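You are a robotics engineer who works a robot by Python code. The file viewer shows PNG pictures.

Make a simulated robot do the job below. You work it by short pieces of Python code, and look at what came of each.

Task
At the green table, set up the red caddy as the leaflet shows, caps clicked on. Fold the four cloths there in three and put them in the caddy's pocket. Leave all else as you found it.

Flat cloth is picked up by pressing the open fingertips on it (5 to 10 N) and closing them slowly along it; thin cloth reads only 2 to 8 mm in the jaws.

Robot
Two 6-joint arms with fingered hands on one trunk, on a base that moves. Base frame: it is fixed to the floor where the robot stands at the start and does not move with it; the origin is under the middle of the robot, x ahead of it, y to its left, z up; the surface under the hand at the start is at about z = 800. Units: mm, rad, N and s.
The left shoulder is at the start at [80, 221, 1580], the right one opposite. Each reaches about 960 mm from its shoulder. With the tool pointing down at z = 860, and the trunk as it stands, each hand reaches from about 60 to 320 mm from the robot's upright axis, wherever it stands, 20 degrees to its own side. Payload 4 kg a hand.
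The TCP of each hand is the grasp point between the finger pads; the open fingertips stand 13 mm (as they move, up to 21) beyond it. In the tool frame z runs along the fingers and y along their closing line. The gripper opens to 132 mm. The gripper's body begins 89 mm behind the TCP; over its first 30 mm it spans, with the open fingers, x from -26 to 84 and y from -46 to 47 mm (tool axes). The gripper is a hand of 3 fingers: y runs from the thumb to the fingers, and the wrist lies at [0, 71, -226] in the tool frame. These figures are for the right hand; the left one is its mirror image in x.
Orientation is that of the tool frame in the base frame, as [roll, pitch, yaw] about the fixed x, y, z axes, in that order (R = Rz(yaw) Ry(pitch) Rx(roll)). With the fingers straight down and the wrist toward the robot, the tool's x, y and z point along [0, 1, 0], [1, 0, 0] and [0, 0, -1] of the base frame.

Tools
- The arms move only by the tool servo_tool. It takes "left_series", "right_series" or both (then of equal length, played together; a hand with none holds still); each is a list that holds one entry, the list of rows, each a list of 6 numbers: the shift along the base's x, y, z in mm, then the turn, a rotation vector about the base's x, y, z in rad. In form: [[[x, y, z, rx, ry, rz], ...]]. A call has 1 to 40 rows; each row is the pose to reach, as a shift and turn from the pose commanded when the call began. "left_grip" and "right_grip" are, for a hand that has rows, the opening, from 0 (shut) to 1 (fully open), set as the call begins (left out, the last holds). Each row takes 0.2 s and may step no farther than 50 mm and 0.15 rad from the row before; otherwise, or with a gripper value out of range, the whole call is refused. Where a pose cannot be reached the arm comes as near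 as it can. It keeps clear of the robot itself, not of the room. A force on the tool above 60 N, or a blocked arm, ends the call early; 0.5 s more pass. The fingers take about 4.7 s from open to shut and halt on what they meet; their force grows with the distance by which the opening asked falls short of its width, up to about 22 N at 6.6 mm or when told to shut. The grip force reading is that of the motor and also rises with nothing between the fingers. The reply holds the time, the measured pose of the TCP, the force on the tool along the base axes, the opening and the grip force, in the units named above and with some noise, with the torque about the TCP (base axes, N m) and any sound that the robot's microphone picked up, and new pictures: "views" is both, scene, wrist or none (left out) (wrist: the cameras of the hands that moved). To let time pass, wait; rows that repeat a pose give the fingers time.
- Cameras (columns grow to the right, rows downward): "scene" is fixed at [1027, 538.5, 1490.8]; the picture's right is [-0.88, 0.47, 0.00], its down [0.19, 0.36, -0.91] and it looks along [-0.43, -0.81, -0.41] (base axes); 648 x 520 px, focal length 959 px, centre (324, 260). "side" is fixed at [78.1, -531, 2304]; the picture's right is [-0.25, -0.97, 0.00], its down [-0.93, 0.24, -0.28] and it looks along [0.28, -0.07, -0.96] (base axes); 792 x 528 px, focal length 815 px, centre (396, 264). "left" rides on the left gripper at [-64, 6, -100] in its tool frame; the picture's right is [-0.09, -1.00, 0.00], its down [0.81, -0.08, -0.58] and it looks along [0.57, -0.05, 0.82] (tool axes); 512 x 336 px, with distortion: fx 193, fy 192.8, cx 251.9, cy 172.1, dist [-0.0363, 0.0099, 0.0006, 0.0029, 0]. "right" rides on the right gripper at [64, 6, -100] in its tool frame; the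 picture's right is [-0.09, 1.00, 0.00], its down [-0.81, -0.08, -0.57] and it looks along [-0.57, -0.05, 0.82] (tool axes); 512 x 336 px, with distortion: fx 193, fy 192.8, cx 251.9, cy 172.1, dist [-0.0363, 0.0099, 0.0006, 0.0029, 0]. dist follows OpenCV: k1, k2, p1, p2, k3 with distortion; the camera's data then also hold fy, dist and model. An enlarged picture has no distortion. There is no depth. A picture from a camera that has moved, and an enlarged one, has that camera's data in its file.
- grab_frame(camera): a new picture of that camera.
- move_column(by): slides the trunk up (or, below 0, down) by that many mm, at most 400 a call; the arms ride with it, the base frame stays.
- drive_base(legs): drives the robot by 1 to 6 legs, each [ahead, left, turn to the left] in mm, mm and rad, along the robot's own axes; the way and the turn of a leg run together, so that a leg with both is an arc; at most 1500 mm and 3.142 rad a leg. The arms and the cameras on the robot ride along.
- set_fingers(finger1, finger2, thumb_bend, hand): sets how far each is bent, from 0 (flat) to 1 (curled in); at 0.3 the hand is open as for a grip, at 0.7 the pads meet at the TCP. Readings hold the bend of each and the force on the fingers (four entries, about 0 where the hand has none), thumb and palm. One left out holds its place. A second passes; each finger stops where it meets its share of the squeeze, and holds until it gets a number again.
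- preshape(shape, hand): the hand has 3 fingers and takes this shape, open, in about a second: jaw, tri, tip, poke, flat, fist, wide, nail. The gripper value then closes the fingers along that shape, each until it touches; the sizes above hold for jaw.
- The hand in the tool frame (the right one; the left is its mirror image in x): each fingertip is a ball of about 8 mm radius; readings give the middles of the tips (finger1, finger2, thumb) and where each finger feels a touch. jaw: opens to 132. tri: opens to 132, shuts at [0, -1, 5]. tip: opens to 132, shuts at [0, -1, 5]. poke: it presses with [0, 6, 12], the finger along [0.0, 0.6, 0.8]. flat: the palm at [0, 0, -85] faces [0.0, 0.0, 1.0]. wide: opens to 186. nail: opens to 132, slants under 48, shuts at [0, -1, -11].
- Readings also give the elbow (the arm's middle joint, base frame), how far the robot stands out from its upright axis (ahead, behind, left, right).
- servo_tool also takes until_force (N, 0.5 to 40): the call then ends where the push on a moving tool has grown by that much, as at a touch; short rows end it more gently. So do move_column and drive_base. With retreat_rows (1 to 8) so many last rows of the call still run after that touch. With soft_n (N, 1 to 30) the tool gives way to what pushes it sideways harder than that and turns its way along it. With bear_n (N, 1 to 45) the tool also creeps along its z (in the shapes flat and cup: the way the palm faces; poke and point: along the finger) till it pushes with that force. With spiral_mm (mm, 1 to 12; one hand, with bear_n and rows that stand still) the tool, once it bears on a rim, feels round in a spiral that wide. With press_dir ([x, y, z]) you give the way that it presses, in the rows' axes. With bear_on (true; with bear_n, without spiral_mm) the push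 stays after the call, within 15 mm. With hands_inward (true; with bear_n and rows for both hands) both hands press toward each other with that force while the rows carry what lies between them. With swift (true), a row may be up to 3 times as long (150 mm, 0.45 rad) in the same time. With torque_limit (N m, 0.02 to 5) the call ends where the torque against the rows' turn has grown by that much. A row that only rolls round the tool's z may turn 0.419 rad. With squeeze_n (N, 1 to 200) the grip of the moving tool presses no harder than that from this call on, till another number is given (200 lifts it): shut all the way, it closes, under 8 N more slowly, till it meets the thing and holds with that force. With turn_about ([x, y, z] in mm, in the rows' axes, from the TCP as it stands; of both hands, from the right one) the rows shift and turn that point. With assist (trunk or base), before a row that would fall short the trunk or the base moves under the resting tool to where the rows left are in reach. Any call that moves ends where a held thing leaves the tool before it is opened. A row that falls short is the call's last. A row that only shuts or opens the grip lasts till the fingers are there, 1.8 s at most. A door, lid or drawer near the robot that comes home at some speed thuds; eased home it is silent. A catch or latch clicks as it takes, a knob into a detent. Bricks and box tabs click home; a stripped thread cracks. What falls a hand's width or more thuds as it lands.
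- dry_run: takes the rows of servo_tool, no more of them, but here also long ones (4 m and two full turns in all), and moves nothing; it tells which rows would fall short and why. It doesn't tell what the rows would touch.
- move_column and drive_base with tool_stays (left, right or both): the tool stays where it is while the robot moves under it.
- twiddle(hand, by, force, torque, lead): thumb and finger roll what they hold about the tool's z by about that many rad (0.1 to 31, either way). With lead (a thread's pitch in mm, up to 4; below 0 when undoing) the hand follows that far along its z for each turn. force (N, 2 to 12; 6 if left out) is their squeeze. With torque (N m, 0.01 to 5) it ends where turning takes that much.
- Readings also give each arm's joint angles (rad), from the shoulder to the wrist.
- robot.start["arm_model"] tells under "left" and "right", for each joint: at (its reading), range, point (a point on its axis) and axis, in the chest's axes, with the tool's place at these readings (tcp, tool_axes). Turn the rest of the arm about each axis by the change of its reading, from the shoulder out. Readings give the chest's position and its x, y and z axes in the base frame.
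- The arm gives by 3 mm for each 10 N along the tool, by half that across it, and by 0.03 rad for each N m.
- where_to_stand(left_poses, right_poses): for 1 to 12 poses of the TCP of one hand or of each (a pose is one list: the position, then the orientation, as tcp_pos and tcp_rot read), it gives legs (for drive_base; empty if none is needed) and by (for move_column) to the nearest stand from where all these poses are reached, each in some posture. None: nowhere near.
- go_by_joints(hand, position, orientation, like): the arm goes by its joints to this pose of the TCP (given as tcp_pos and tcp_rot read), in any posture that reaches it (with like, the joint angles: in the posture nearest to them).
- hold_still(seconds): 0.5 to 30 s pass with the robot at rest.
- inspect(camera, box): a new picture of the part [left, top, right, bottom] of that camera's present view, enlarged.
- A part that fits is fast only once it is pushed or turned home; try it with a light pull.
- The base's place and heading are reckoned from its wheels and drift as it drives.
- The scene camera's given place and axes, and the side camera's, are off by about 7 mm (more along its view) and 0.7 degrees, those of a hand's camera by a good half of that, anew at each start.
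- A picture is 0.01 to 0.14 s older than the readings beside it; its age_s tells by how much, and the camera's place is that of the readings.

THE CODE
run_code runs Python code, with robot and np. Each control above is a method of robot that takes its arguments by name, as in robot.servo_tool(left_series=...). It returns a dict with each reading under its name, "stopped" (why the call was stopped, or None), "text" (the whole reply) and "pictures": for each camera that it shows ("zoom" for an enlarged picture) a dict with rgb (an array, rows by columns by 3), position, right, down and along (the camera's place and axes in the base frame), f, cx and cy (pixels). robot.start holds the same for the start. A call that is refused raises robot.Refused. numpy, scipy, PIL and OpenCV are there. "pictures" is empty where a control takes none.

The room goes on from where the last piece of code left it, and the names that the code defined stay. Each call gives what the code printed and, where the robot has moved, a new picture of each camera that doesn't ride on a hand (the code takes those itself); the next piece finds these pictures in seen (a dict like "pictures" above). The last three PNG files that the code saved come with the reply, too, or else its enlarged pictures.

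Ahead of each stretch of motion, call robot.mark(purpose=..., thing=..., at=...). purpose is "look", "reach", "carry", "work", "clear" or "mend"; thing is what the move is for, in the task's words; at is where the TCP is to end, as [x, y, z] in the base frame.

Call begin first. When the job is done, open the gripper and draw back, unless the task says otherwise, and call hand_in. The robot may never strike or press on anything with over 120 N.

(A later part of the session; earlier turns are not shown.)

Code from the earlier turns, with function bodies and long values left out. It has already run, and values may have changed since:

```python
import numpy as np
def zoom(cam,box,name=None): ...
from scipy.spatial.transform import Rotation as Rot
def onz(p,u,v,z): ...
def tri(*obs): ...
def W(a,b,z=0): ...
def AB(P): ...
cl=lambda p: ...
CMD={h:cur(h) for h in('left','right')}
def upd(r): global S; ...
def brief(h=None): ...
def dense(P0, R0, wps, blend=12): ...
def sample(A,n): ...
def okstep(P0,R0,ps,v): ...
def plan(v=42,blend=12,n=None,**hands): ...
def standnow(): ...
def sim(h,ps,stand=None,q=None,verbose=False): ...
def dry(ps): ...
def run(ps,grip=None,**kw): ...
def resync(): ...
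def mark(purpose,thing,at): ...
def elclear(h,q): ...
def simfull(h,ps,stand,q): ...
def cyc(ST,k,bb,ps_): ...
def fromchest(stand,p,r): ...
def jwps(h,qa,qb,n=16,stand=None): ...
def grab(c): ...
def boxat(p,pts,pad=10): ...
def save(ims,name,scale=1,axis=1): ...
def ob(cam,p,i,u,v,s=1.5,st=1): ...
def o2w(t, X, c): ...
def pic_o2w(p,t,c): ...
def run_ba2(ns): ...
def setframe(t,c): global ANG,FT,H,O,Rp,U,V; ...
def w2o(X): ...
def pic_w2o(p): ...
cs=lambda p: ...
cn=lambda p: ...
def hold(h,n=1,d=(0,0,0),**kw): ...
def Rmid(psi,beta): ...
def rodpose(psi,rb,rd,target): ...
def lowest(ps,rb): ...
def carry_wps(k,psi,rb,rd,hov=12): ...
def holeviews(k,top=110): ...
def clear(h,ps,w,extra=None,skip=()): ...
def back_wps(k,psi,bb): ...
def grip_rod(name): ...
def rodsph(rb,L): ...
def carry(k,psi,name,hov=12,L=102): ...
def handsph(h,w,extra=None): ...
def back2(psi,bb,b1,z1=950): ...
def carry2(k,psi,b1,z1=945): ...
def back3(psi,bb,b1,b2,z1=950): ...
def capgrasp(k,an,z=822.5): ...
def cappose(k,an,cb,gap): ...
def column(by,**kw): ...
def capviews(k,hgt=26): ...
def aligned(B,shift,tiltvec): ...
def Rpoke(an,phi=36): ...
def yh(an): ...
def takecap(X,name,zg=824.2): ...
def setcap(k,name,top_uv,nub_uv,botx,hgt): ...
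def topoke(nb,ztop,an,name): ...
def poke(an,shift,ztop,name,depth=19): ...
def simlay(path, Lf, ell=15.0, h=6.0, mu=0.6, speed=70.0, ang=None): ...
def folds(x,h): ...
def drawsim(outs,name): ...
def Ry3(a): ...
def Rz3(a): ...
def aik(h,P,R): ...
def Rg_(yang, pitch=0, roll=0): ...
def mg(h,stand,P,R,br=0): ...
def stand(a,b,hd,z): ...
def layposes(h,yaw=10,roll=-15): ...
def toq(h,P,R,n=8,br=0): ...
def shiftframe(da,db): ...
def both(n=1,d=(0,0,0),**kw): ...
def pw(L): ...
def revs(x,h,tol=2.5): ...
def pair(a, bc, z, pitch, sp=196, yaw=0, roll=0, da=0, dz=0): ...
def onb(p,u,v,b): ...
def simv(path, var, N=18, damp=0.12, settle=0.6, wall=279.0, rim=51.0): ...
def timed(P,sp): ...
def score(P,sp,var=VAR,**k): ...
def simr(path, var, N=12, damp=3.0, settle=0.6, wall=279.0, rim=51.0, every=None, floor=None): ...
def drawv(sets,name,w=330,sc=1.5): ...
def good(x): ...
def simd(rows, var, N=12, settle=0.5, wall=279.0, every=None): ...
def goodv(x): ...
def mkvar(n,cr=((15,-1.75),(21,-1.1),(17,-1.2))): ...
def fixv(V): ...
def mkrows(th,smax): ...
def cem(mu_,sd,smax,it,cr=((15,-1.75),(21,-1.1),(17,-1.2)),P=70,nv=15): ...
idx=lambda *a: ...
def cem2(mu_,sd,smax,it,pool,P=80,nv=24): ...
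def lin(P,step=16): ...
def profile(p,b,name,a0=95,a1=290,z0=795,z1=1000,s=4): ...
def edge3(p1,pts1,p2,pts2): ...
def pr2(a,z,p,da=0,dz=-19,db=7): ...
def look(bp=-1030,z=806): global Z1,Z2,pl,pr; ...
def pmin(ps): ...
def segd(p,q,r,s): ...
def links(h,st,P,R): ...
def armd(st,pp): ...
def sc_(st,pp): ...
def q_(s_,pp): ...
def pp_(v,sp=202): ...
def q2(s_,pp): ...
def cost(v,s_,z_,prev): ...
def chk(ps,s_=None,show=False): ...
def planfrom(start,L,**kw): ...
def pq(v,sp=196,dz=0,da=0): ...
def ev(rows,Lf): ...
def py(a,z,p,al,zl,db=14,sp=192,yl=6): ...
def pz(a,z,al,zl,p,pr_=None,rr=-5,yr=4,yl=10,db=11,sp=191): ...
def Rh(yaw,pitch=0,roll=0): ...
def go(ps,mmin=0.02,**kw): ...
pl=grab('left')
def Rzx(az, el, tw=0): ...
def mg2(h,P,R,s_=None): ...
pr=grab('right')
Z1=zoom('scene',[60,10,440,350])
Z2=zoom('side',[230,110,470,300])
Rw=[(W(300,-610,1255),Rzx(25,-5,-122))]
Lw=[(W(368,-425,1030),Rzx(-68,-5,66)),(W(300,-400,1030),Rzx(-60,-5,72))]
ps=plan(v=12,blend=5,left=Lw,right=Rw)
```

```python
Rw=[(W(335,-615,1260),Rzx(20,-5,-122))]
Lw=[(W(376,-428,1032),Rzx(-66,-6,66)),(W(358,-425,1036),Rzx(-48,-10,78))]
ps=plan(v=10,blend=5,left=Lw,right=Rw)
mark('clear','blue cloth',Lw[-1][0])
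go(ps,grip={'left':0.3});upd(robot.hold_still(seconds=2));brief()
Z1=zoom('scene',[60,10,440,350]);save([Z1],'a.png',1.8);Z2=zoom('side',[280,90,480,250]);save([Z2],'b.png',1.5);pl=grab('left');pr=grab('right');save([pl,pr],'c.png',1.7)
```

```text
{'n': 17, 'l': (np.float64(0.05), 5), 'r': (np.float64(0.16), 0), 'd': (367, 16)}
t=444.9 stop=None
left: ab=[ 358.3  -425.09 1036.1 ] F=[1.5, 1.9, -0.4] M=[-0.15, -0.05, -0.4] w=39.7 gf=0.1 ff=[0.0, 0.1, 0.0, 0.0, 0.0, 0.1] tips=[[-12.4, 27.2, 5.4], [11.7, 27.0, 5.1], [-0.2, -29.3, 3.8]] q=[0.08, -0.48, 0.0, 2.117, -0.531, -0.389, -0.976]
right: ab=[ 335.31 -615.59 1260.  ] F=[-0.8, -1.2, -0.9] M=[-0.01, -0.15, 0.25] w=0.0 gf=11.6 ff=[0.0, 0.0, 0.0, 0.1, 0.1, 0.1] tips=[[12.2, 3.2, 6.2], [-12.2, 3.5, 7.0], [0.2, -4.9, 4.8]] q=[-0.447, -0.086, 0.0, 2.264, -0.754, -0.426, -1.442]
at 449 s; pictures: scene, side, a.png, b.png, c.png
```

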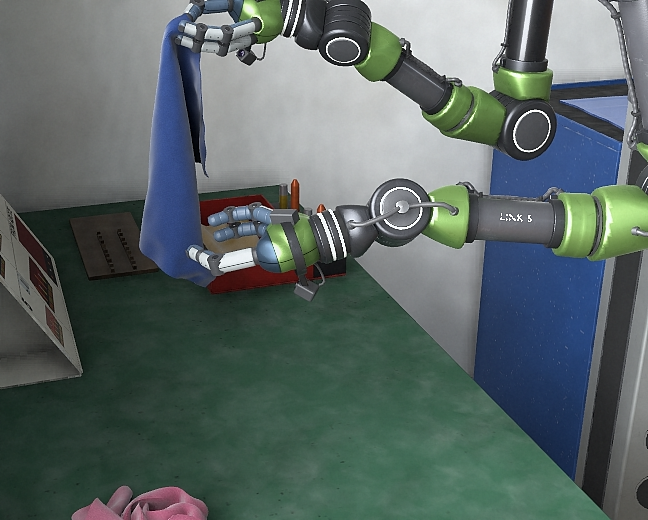

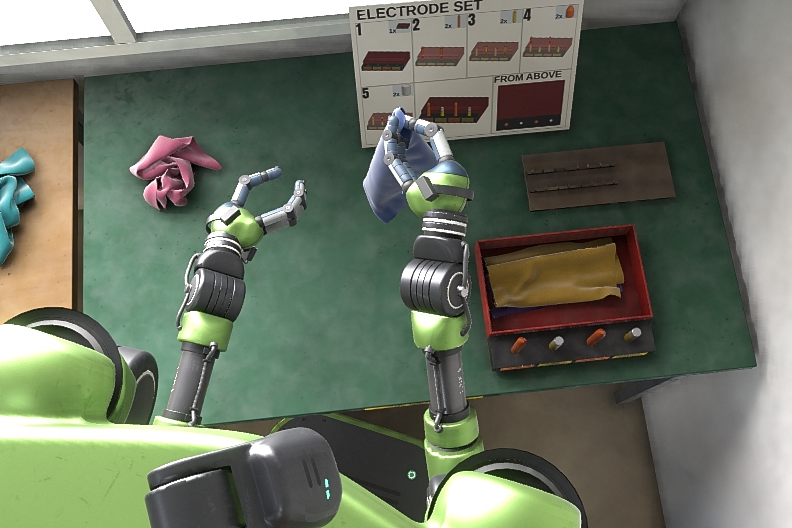

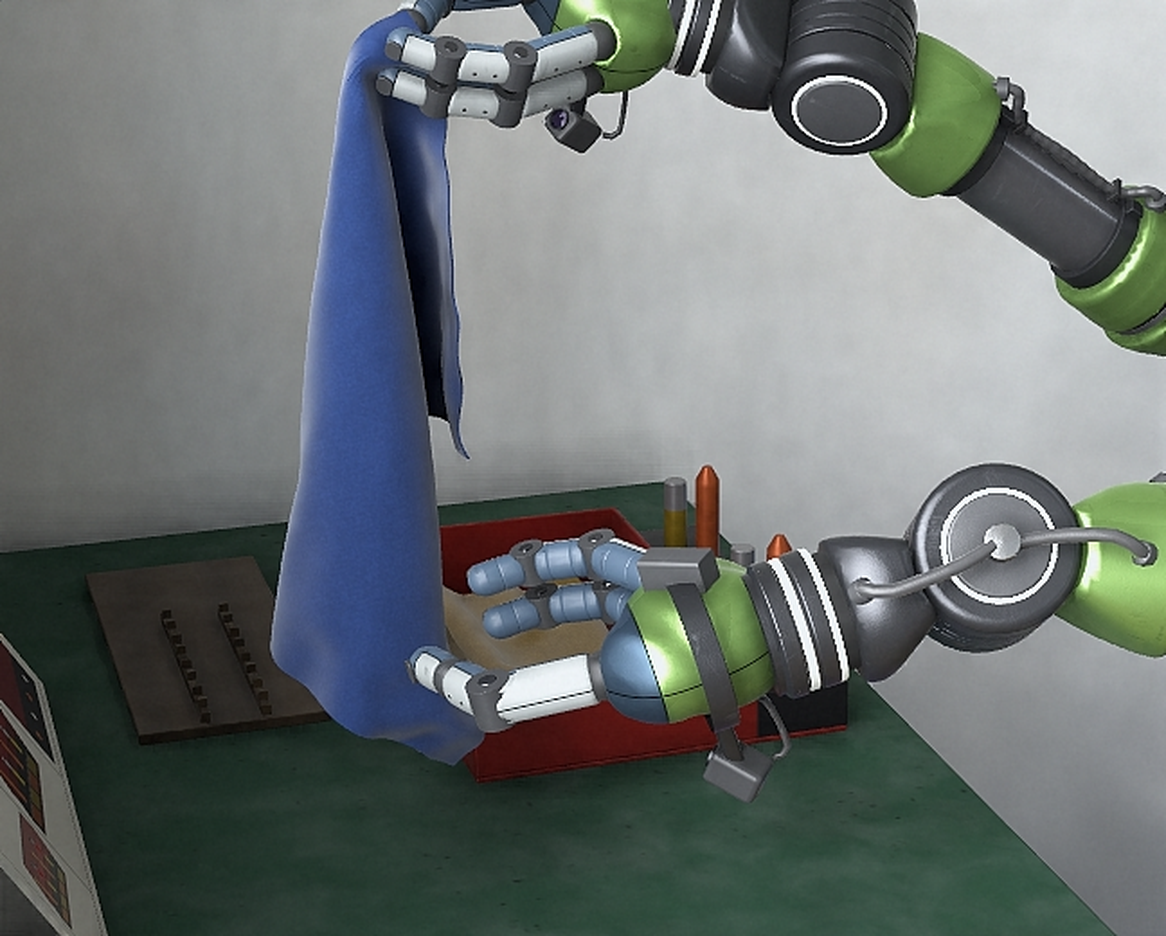

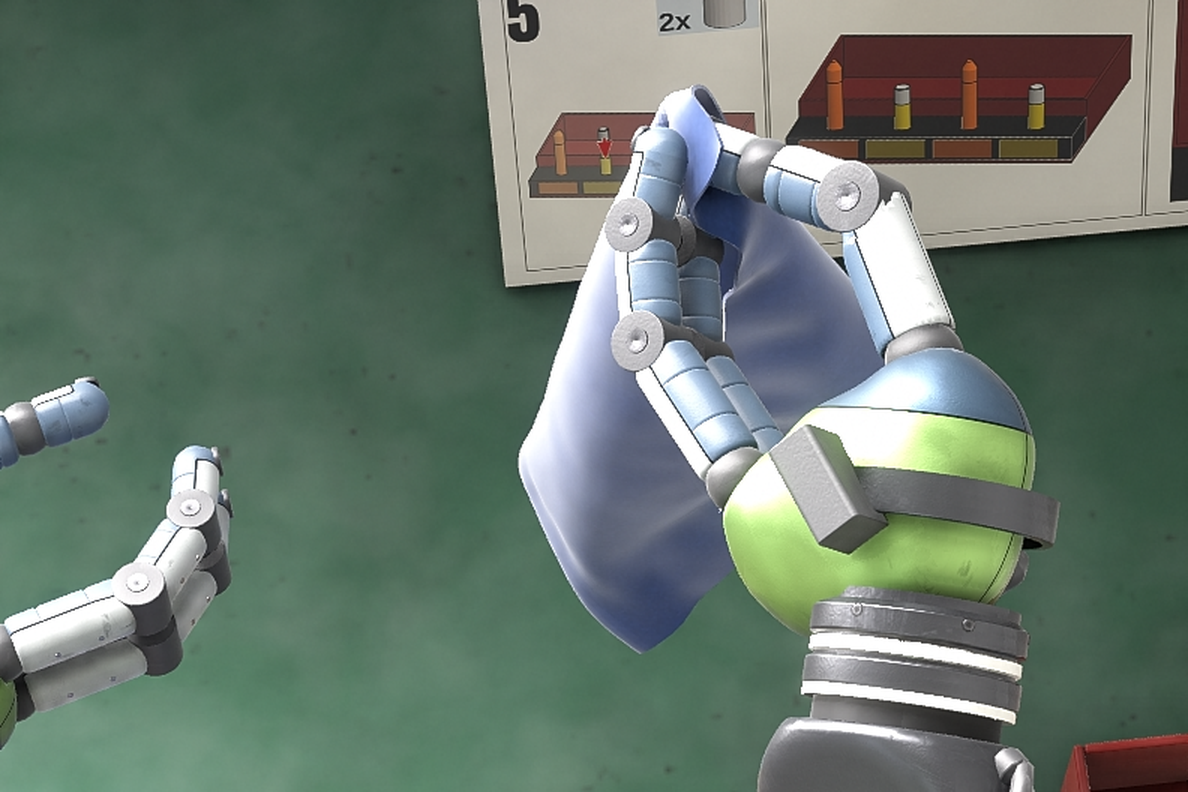

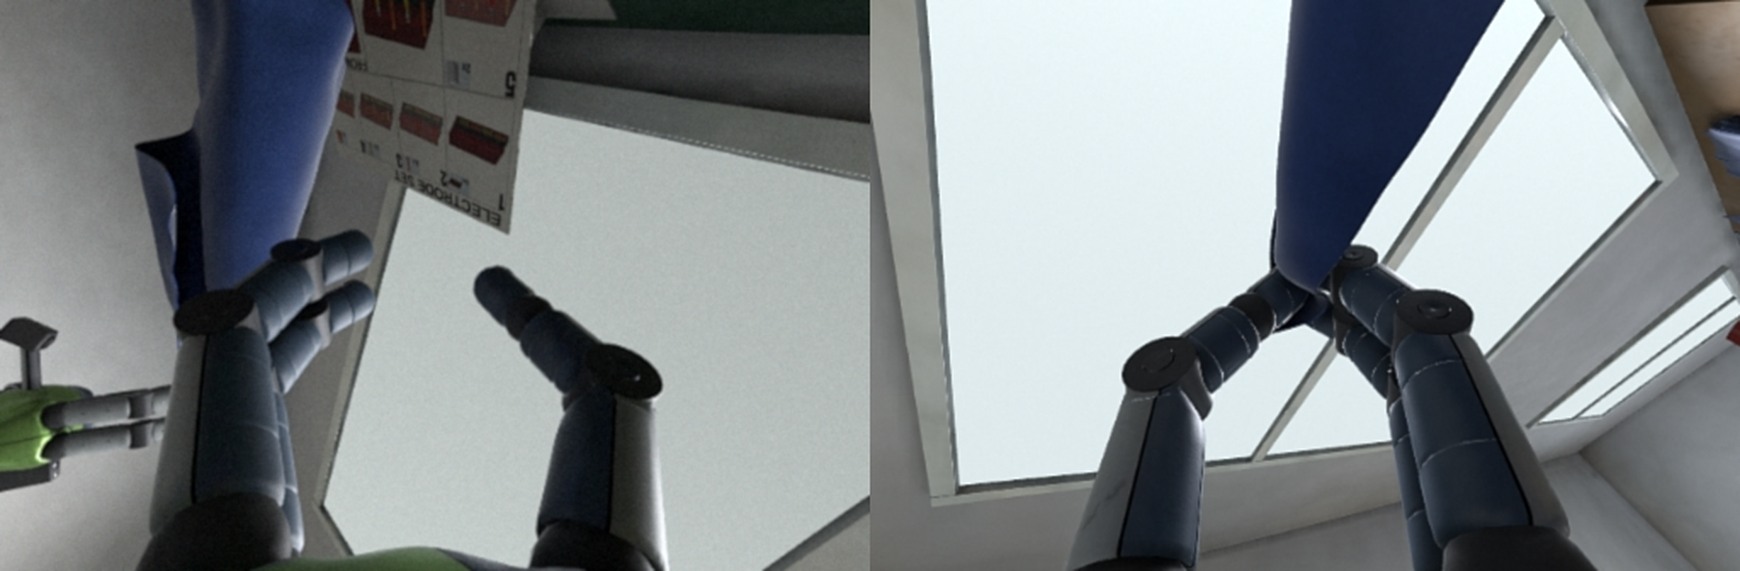

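```python
X,e=tri((cl(pl),135/1.7,143/1.7),(cn(Z1),468/1.8,458/1.8));C=AB(X);print(C,e)
Z4=zoom('left',[55,45,165,200]);Z5=zoom('scene',[165,110,245,190]);save([Z4,Z5],'a.png',1.5)
```

```text
[ 302.72 -656.21 1041.2 ] [0.3, 0.3]
at 450 s; pictures: a.png
```

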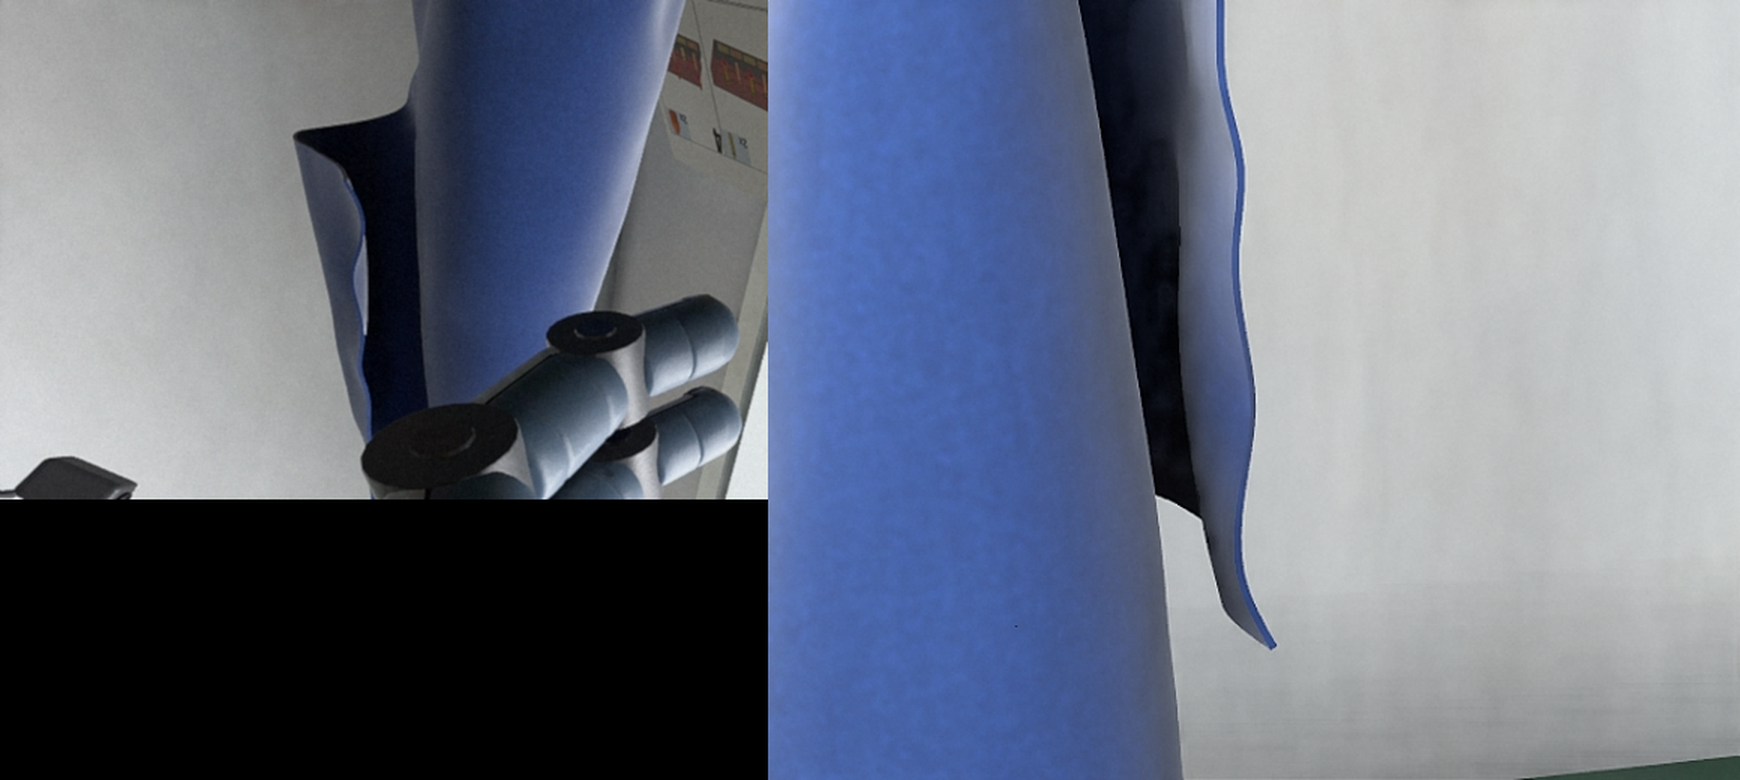

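```python
A,B=cl(Z4),cn(Z5)
for nm,p,q in (('C3',(347,180),(1274,648)),('flute',(294,135),(1203,520)),('mid',(325,153),(1224,608))):
    X,e=tri((A,p[0]/1.5,p[1]/1.5),(B,(q[0]-768)/1.5,q[1]/1.5));print(nm,AB(X),e)
se=[((u-768)/1.5,v/1.5) for u,v in ((1274,648),(1245,590),(1239,540),(1252,410),(1237,260),(1241,180),(1222,70),(1221,0))]
for o in edge3(A,[(u/1.5,v/1.5) for u,v in ((360,205),(363,230),(354,275),(359,330),(366,380))],B,se): print(o)
for z_ in (1000,960,920): print(z_,AB(onz(cs(Z2),640/1.5,652/1.5,z_)),AB(onz(cs(Z2),520/1.5,465/1.5,z_)))
```

```text
C3 [ 313.2  -625.48 1050.6 ] [1.7, 1.7]
flute [ 308.05 -690.   1050.3 ] [1.2, 1.2]
mid [ 312.77 -655.15 1048.  ] [0.7, 0.7]
(array([ 315.9, -613.5, 1054.8]), np.float64(7.6))
(array([ 317.5, -618.8, 1065. ]), np.float64(0.3))
(array([ 315.1, -622.3, 1083.3]), np.float64(0.4))
(array([ 315.8, -620.2, 1104.6]), np.float64(0.3))
(array([ 316.6, -615.2, 1123.9]), np.float64(0.3))
1000 [ 285.2  -590.81 1000.  ] [ 358.26 -556.12 1000.  ]
960 [ 299.21 -591.89  960.  ] [ 374.5  -556.14  960.  ]
920 [ 313.22 -592.98  920.  ] [ 390.74 -556.17  920.  ]
at 450 s; pictures: none, as the robot has not moved
```

```python
for p,q in (((415,200),(1150,470)),((420,330),(1128,320)),((416,110),(1172,690))):
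    X,e=tri((A,p[0]/1.5,p[1]/1.5),(B,(q[0]-768)/1.5,q[1]/1.5));print('flute2',AB(X),e)
print([(az,round(mg2('left',W(315,-636,1071),Rzx(az,-5,-90)),2)) for az in (-20,-35,-50,-65,-80)])
resync()
Lw=[(W(345,-470,1052),Rzx(-44,-10,10)),(W(315,-520,1066),Rzx(-42,-7,-55)),(W(304,-575,1071),Rzx(-48,-5,-90))]
ps=plan(v=30,blend=20,left=Lw);print(chk(ps,show=True));print(sim('left',ps['left']))
```

```text
flute2 [ 332.08 -648.91 1066.1 ] [10.7, 10.7]
flute2 [ 334.07 -618.2  1104.7 ] [1.3, 1.3]
flute2 [ 331.   -644.31 1031.9 ] [11.4, 11.4]
[(-20, np.float64(0.43)), (-35, np.float64(0.38)), (-50, np.float64(0.29)), (-65, np.float64(0.53)), (-80, np.float64(0.29))]
[[  0.18   0.2    0.21   0.22   0.23   0.24   0.24   0.24   0.24   0.24   0.24   0.24   0.24   0.23   0.23   0.23   0.22   0.22   0.22   0.22   0.22
    0.22   0.22   0.23   0.23   0.24   0.25   0.25   0.26   0.27   0.28]
 [  0.31   0.31   0.31   0.31   0.31   0.31   0.31   0.31   0.31   0.31   0.31   0.31   0.31   0.31   0.31   0.31   0.31   0.31   0.31   0.31   0.31
    0.31   0.31   0.31   0.31   0.31   0.31   0.31   0.31   0.31   0.31]
 [363.1  357.33 351.36 346.01 341.3  337.24 333.84 331.08 328.96 327.44 326.49 326.09 326.43 327.49 328.8  330.19 331.6  332.96 334.21 335.31 336.21
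  336.87 337.24 337.28 337.01 336.55 335.91 335.04 333.93 332.75 332.15]]
{'n': 31, 'l': (np.float64(0.18), 0), 'r': (np.float64(0.31), 0), 'd': (326, 11)}
{'worst': (np.float64(0.32), 12, array([ 0.03, -0.37,  0.  ,  2.25,  0.17, -1.19, -0.48])), 'err': np.float64(0.0), 'jump': np.float64(0.08), 'q': array([-0.04, -0.31,  0.  ,  2.  ,  1.43, -1.11,  0.23])}
at 450 s; pictures: none, as the robot has not moved
```

```python
ps=plan(v=30,blend=20,left=[(W(345,-470,1052),Rzx(-44,-10,10)),(W(312,-520,1066),Rzx(-42,-7,-55)),(W(298,-572,1071),Rzx(-48,-5,-90))])
mark('reach','blue cloth',W(315,-636,1071))
go(ps,grip={'left':0.2});brief('left')
pl=grab('left');Z5=zoom('scene',[150,110,270,206]);save([pl],'a.png',2.5);save([Z5],'b.png',1.6)
```

```text
{'n': 31, 'l': (np.float64(0.18), 0), 'r': (np.float64(0.31), 0), 'd': (326, 11)}
t=456.1 stop=None
left: ab=[ 297.83 -571.94 1070.7 ] F=[0.8, 1.8, 0.3] M=[-0.03, -0.01, -0.29] w=25.2 gf=0.0 ff=[0.0, 0.0, 0.0, 0.1, 0.1, 0.0] tips=[[-11.2, 20.8, 6.4], [12.0, 20.9, 5.2], [-0.2, -22.5, 3.7]] q=[-0.051, -0.326, 0.0, 2.018, 1.429, -1.094, 0.234]
at 456 s; pictures: scene, side, a.png, b.png
```

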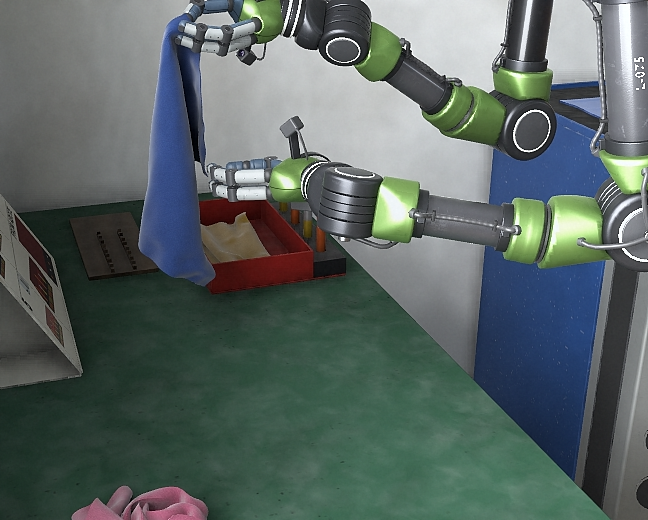

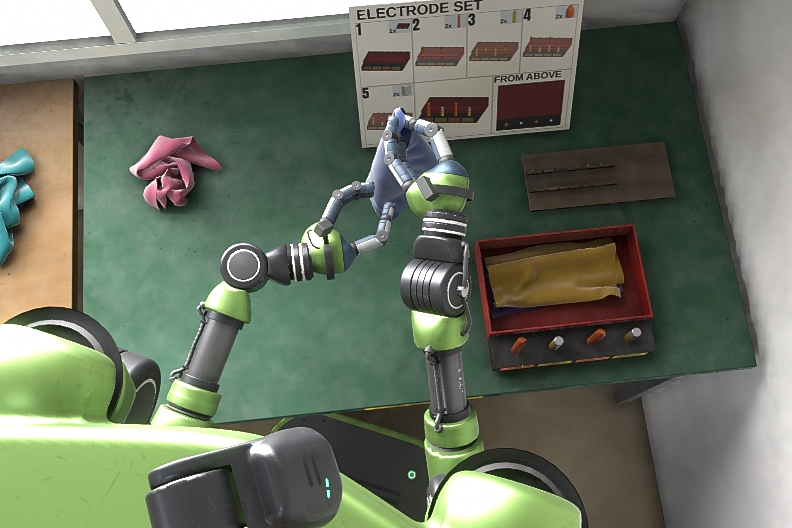

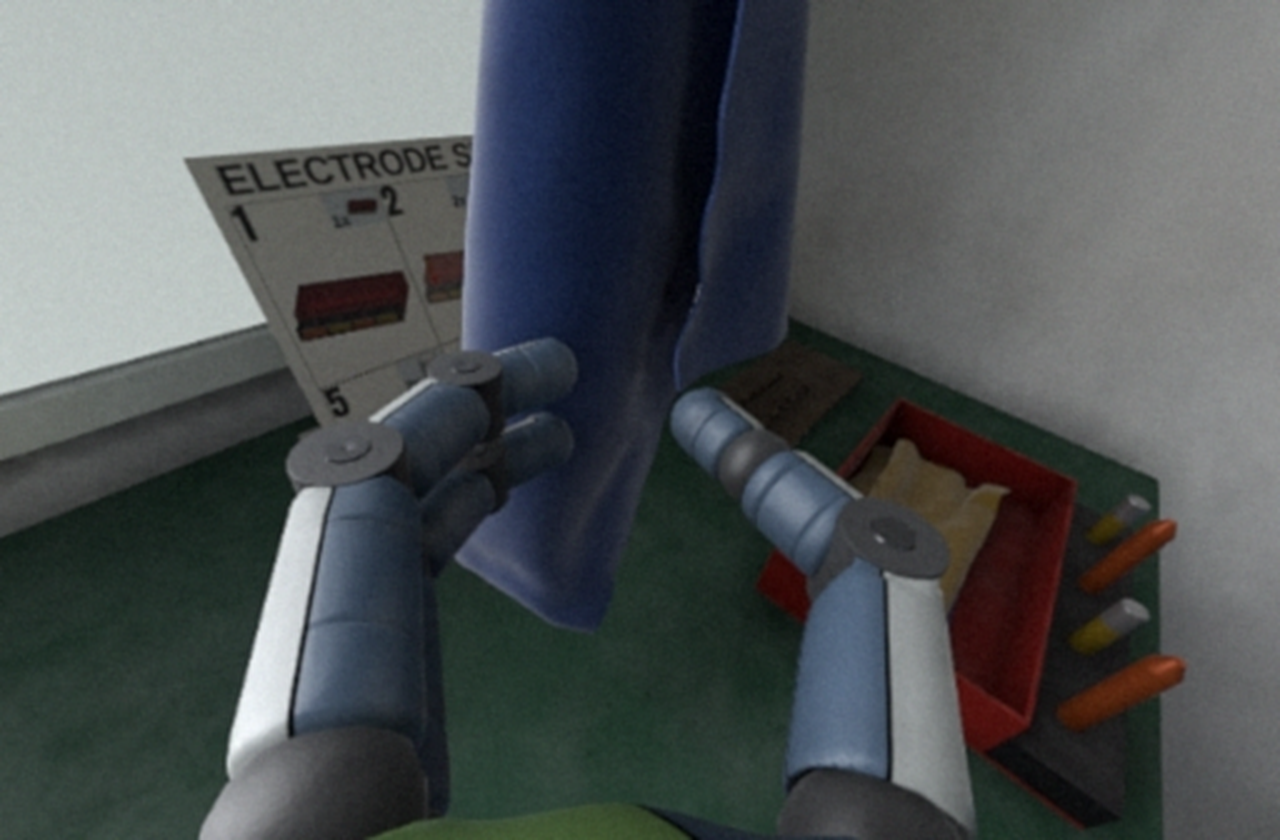

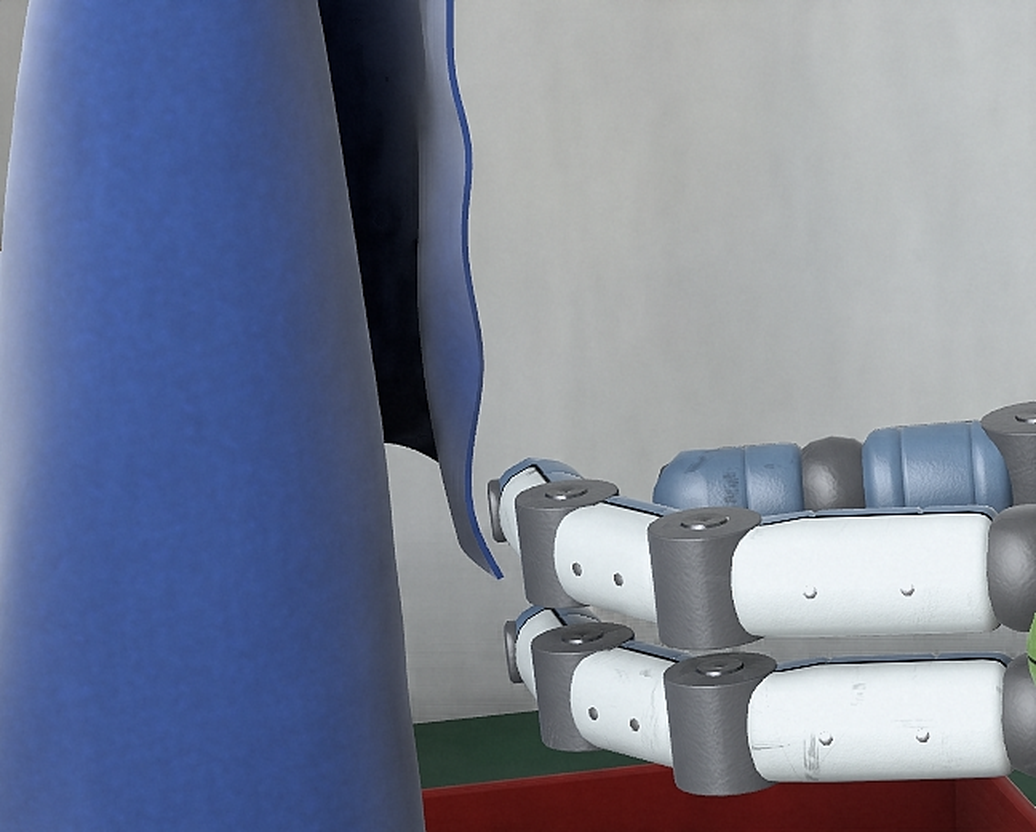

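```python
X,e=tri((cl(pl),680/2.5,390/2.5),(cn(Z5),501/1.6,577/1.6));print(AB(X),e)
X,e=tri((cl(pl),786/2.5,338/2.5),(cn(Z5),438/1.6,460/1.6));print(AB(X),e)
se=[(u/1.6,v/1.6) for u,v in ((501,577),(472,525),(469,480),(481,370),(464,240),(469,160),(451,50))]
for o in edge3(cl(pl),[(u/2.5,v/2.5) for u,v in ((677,365),(683,330),(695,300),(702,250),(705,215),(715,175))],cn(Z5),se): print(o)
for b_ in (-580,-600,-620,-640): print(onb(cn(Z5),388/1.6,480/1.6,b_))
```

```text
[ 311.32 -620.2  1052.5 ] [0.6, 0.6]
[ 305.63 -690.05 1051.1 ] [0.1, 0.1]
(array([ 315.1, -621.2, 1060.1]), np.float64(0.5))
(array([ 315.5, -621.4, 1073.8]), np.float64(0.3))
(array([ 313.7, -622.4, 1085.1]), np.float64(0.4))
(array([ 314.4, -621.9, 1101.2]), np.float64(0.4))
(array([ 315.2, -621.2, 1111.2]), np.float64(0.5))
(array([ 314.4, -621.1, 1122.1]), np.float64(0.3))
[ 338.68 -580.   1084.87]
[ 334.28 -600.   1078.25]
[ 329.89 -620.   1071.63]
[ 325.49 -640.   1065.02]
at 456 s; pictures: none, as the robot has not moved
```

```python
R=Rzx(-50,-3,-90)
ps=plan(v=14,blend=8,left=[(W(307,-605,1072),R),(W(308,-642,1072),R)])
go(ps);pl0=grab('left');hold('left',6,grip={'left':0},squeeze_n=12);brief()
pl=grab('left');Z5=zoom('scene',[150,110,270,206]);save([pl0,pl],'a.png',1.7);save([Z5],'b.png',1.4)
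```

```text
{'n': 7, 'l': (np.float64(0.28), 0), 'r': (np.float64(0.31), 0), 'd': (290, 6)}
t=461.8 stop=None
left: ab=[ 307.58 -642.37 1072.  ] F=[0.6, 2.2, 0.7] M=[-0.11, -0.06, -0.24] w=0.0 gf=12.4 ff=[0.0, 0.0, 0.0, 0.0, 0.1, 0.0] tips=[[-12.1, 2.7, 6.8], [11.7, 5.0, 6.0], [0.2, -6.6, 4.5]] q=[-0.223, -0.197, 0.0, 1.892, 1.429, -0.951, 0.22]
right: ab=[ 335.14 -615.82 1259.9 ] F=[-1.1, -1.5, -1.4] M=[-0.01, -0.1, 0.25] w=0.0 gf=12.2 ff=[0.1, 0.0, 0.0, 0.0, 0.1, 0.0] tips=[[12.2, 3.2, 6.2], [-12.2, 3.5, 7.0], [0.2, -4.9, 4.8]] q=[-0.447, -0.087, 0.0, 2.264, -0.756, -0.428, -1.44]
at 463 s; pictures: scene, side, a.png, b.png
```

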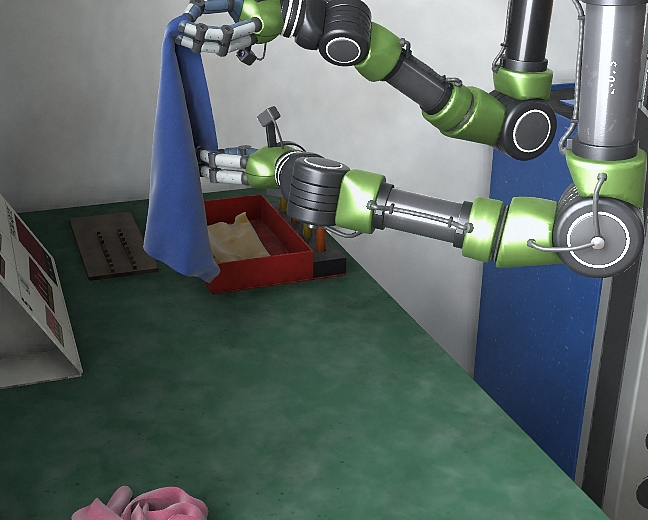

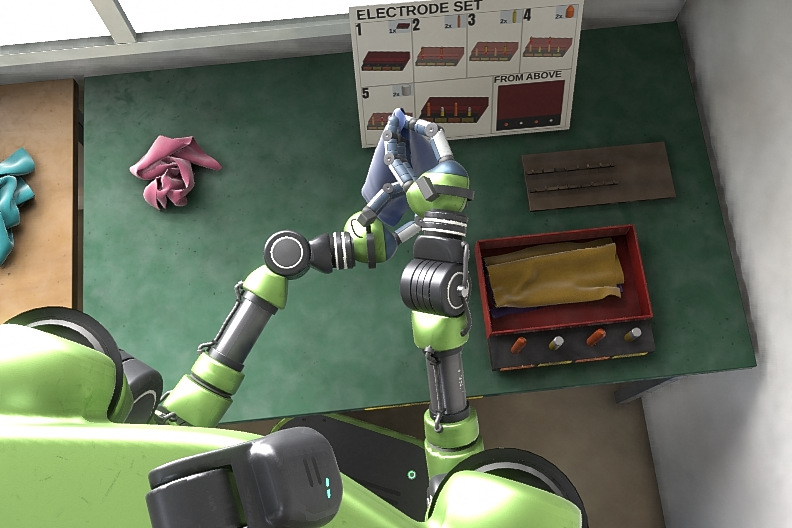

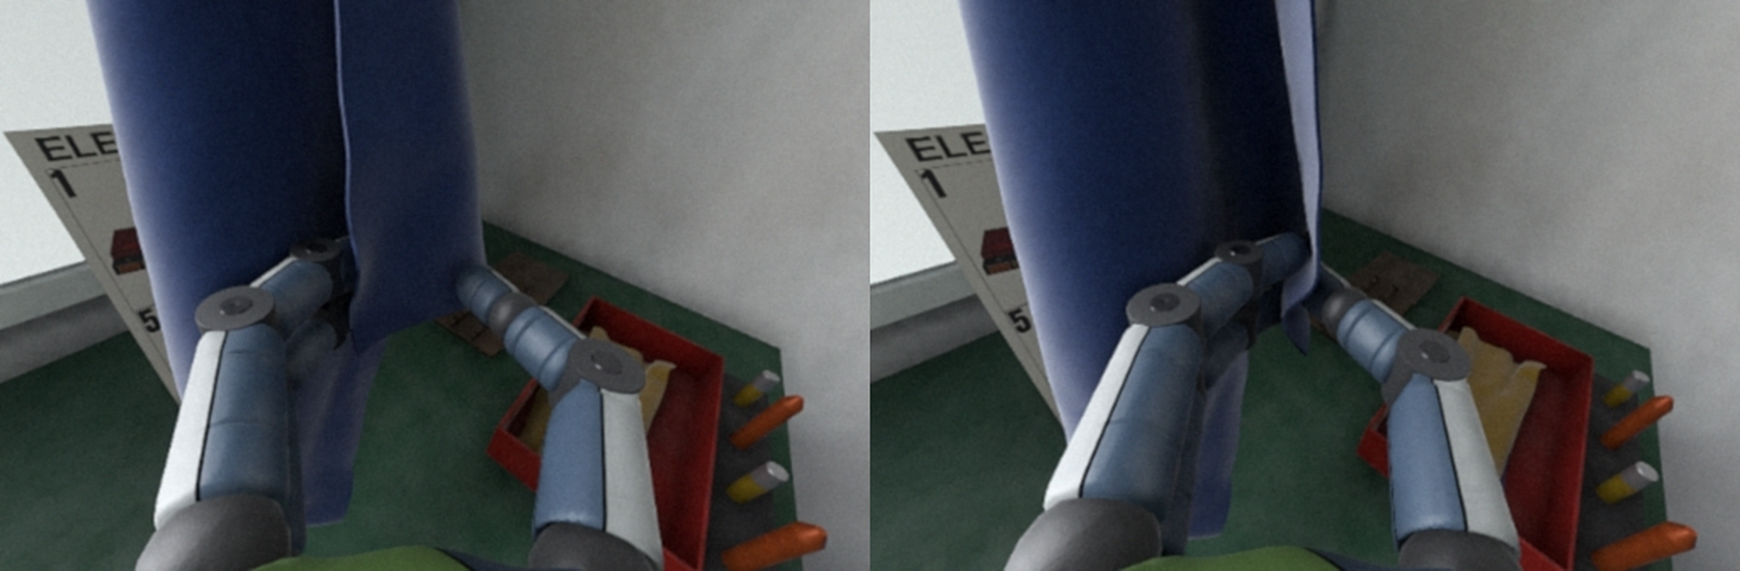

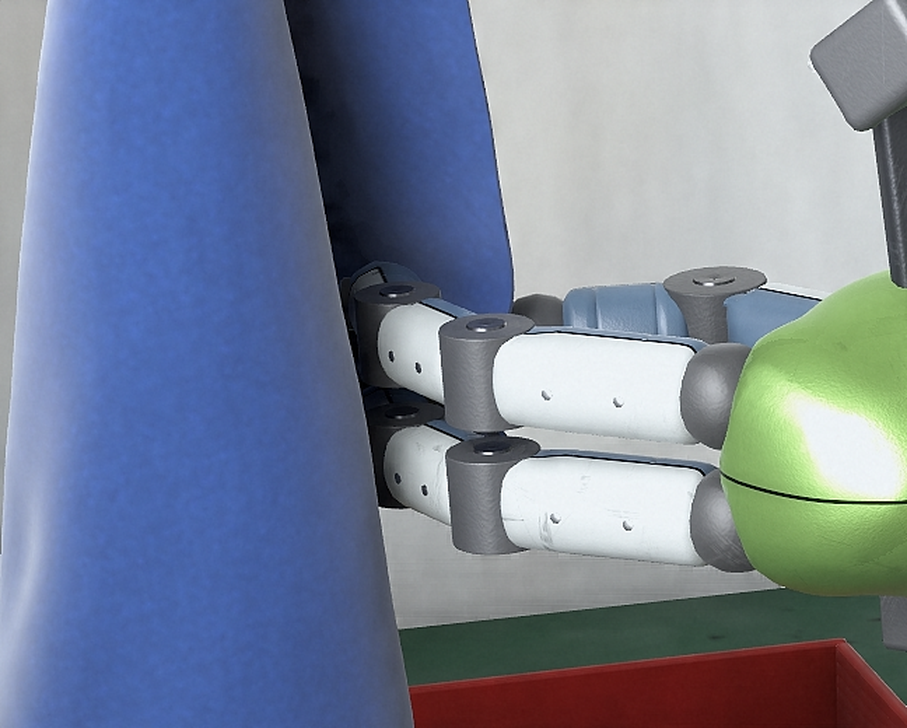

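```python
resync()
def two(M,d,sp,Rl,Rr):
    d=np.array(d,float);d/=np.linalg.norm(d);M=np.array(M,float)
    return {'left':(W(*(M+d*sp/2)),Rl),'right':(W(*(M-d*sp/2)),Rr)}
L=[two((315,-635,1178),(-.25,.35,-.9),190,Rzx(-38,-5,-68),Rzx(16,-6,-88)),two((305,-655,1192),(-.2,.75,-.63),190,Rzx(-22,-8,-40),Rzx(10,-8,-48)),two((290,-710,1205),(-.05,1,-.15),190,Rzx(-6,-10,-8),Rzx(4,-10,-8)),
   {'left':(W(238,-903+95.5,1205),Rg_(6,74,-9)),'right':(W(238,-903-95.5,1205),Rg_(4,74,-11))}]
ps=plan(v=28,blend=25,**pw(L));print(np.round([np.linalg.norm(a[0]-b[0]) for a,b in zip(ps['left'],ps['right'])]))
print('cams',np.round([np.linalg.norm(a[0]+a[1]@[-72,6,-105]-b[0]-b[1]@[72,6,-105]) for a,b in zip(ps['left'],ps['right'])]))
print(chk(ps))
```

```text
[190. 187. 185. 184. 184. 185. 186. 185. 184. 183. 182. 181. 182. 182. 182. 180. 177. 175. 174. 173. 174. 174. 173. 169. 164. 164. 167. 171. 176.
 180. 185. 189. 191.]
cams [134. 134. 134. 135. 136. 137. 137. 134. 129. 124. 119. 114. 110. 105.  99.  92.  85.  78.  72.  66.  62.  57.  52.  45.  38.  36.  38.  41.  46.
  51.  56.  61.  63.]
{'n': 33, 'l': (np.float64(0.13), 26), 'r': (np.float64(0.18), 29), 'd': (152, 32)}
at 463 s; pictures: none, as the robot has not moved
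```

```python
from scipy.interpolate import PchipInterpolator
from scipy.spatial.transform import RotationSpline
def plan2(L,v=28,w=0.11,start=None):
    K=[start or dict(CMD)]+L;hs=('left','right')
    seg=[max(max(np.linalg.norm(b[h][0]-a[h][0])/v,Rot.from_matrix(b[h][1]@a[h][1].T).magnitude()/w) for h in hs) for a,b in zip(K,K[1:])]
    t=np.r_[0,np.cumsum(seg)]
    M=PchipInterpolator(t,[(k['left'][0]+k['right'][0])/2 for k in K]);Dv=np.array([k['left'][0]-k['right'][0] for k in K]);sp=np.linalg.norm(Dv,axis=1)
    D=PchipInterpolator(t,Dv/sp[:,None]);SP=PchipInterpolator(t,sp);RS={h:RotationSpline(t,Rot.from_matrix([k[h][1] for k in K])) for h in hs}
    n=int(np.ceil(t[-1]*1.15))+1
    while True:
        u=np.linspace(0,1,n+1)[1:];tt=t[-1]*(0.7*u+0.3*(u-np.sin(2*np.pi*u)/(2*np.pi)))
        d=D(tt);d*=(SP(tt)/np.linalg.norm(d,axis=1))[:,None]/2
        ps={h:[(M(x_)+s*d[i],RS[h](x_).as_matrix()) for i,x_ in enumerate(tt)] for h,s in zip(hs,(1,-1))}
        if all(okstep(*K[0][h],ps[h],min(v*1.4,48)) for h in hs): return ps
        n+=1
def camd(ps): return np.round([np.linalg.norm(a[0]+a[1]@[-72,6,-105]-b[0]-b[1]@[72,6,-105]) for a,b in zip(ps['left'],ps['right'])])
L=[two((315,-635,1178),(-.25,.35,-.9),191,Rzx(-38,-5,-68),Rzx(16,-6,-88)),two((305,-660,1192),(-.2,.75,-.63),191,Rzx(-22,-8,-40),Rzx(10,-8,-48)),two((290,-730,1205),(-.05,1,-.15),191,Rzx(-12,-10,-8),Rzx(2,-10,-8)),
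   {'left':(W(238,-903+95.5,1205),Rg_(6,74,-9)),'right':(W(238,-903-95.5,1205),Rg_(4,74,-11))}]
ps=plan2(L,v=30,w=.13);print(camd(ps),chk(ps))
```

```text
[136. 138. 140. 141. 142. 143. 143. 141. 139. 136. 132. 127. 121. 114. 106.  99.  94.  90.  85.  81.  77.  73.  70.  66.  64.  62.  61.  62.  62.
  63.  63.  63.] {'n': 32, 'l': (np.float64(0.13), 25), 'r': (np.float64(0.18), 26), 'd': (152, 31)}
at 463 s; pictures: none, as the robot has not moved
```

```python
mark('carry','blue cloth',L[-1]['right'][0])
go(ps);upd(robot.hold_still(seconds=1.2));brief()
Z1=zoom('scene',[120,0,400,300]);Z2=grab('side');pl=grab('left');pr=grab('right');save([Z1],'a.png',1.6);save([Z2['rgb'][150:310,460:720]],'b.png',5);save([pl,pr],'c.png',1.6)
```

```text
{'n': 32, 'l': (np.float64(0.13), 25), 'r': (np.float64(0.18), 26), 'd': (152, 31)}
t=472.9 stop=None
left: ab=[ 237.53 -808.09 1204.4 ] F=[-1.0, 0.4, -0.4] M=[-0.09, -0.15, -0.03] w=0.0 gf=11.7 ff=[0.1, 0.0, 0.0, 0.1, 0.1, 0.0] tips=[[-12.1, 2.7, 6.8], [11.7, 5.0, 6.0], [0.2, -6.6, 4.5]] q=[-1.028, 0.583, 0.0, 1.614, -0.572, -1.82, 1.283]
right: ab=[ 238.19 -998.59 1205.  ] F=[-0.3, -1.5, -0.2] M=[0.03, -0.09, 0.27] w=0.0 gf=12.1 ff=[0.0, 0.0, 0.1, 0.1, 0.0, 0.0] tips=[[11.5, 3.8, 6.2], [-12.2, 3.5, 7.0], [0.2, -4.9, 4.8]] q=[0.501, 0.286, 0.0, 2.114, 0.328, -1.822, -0.827]
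at 476 s; pictures: scene, side, a.png, b.png, c.png
```

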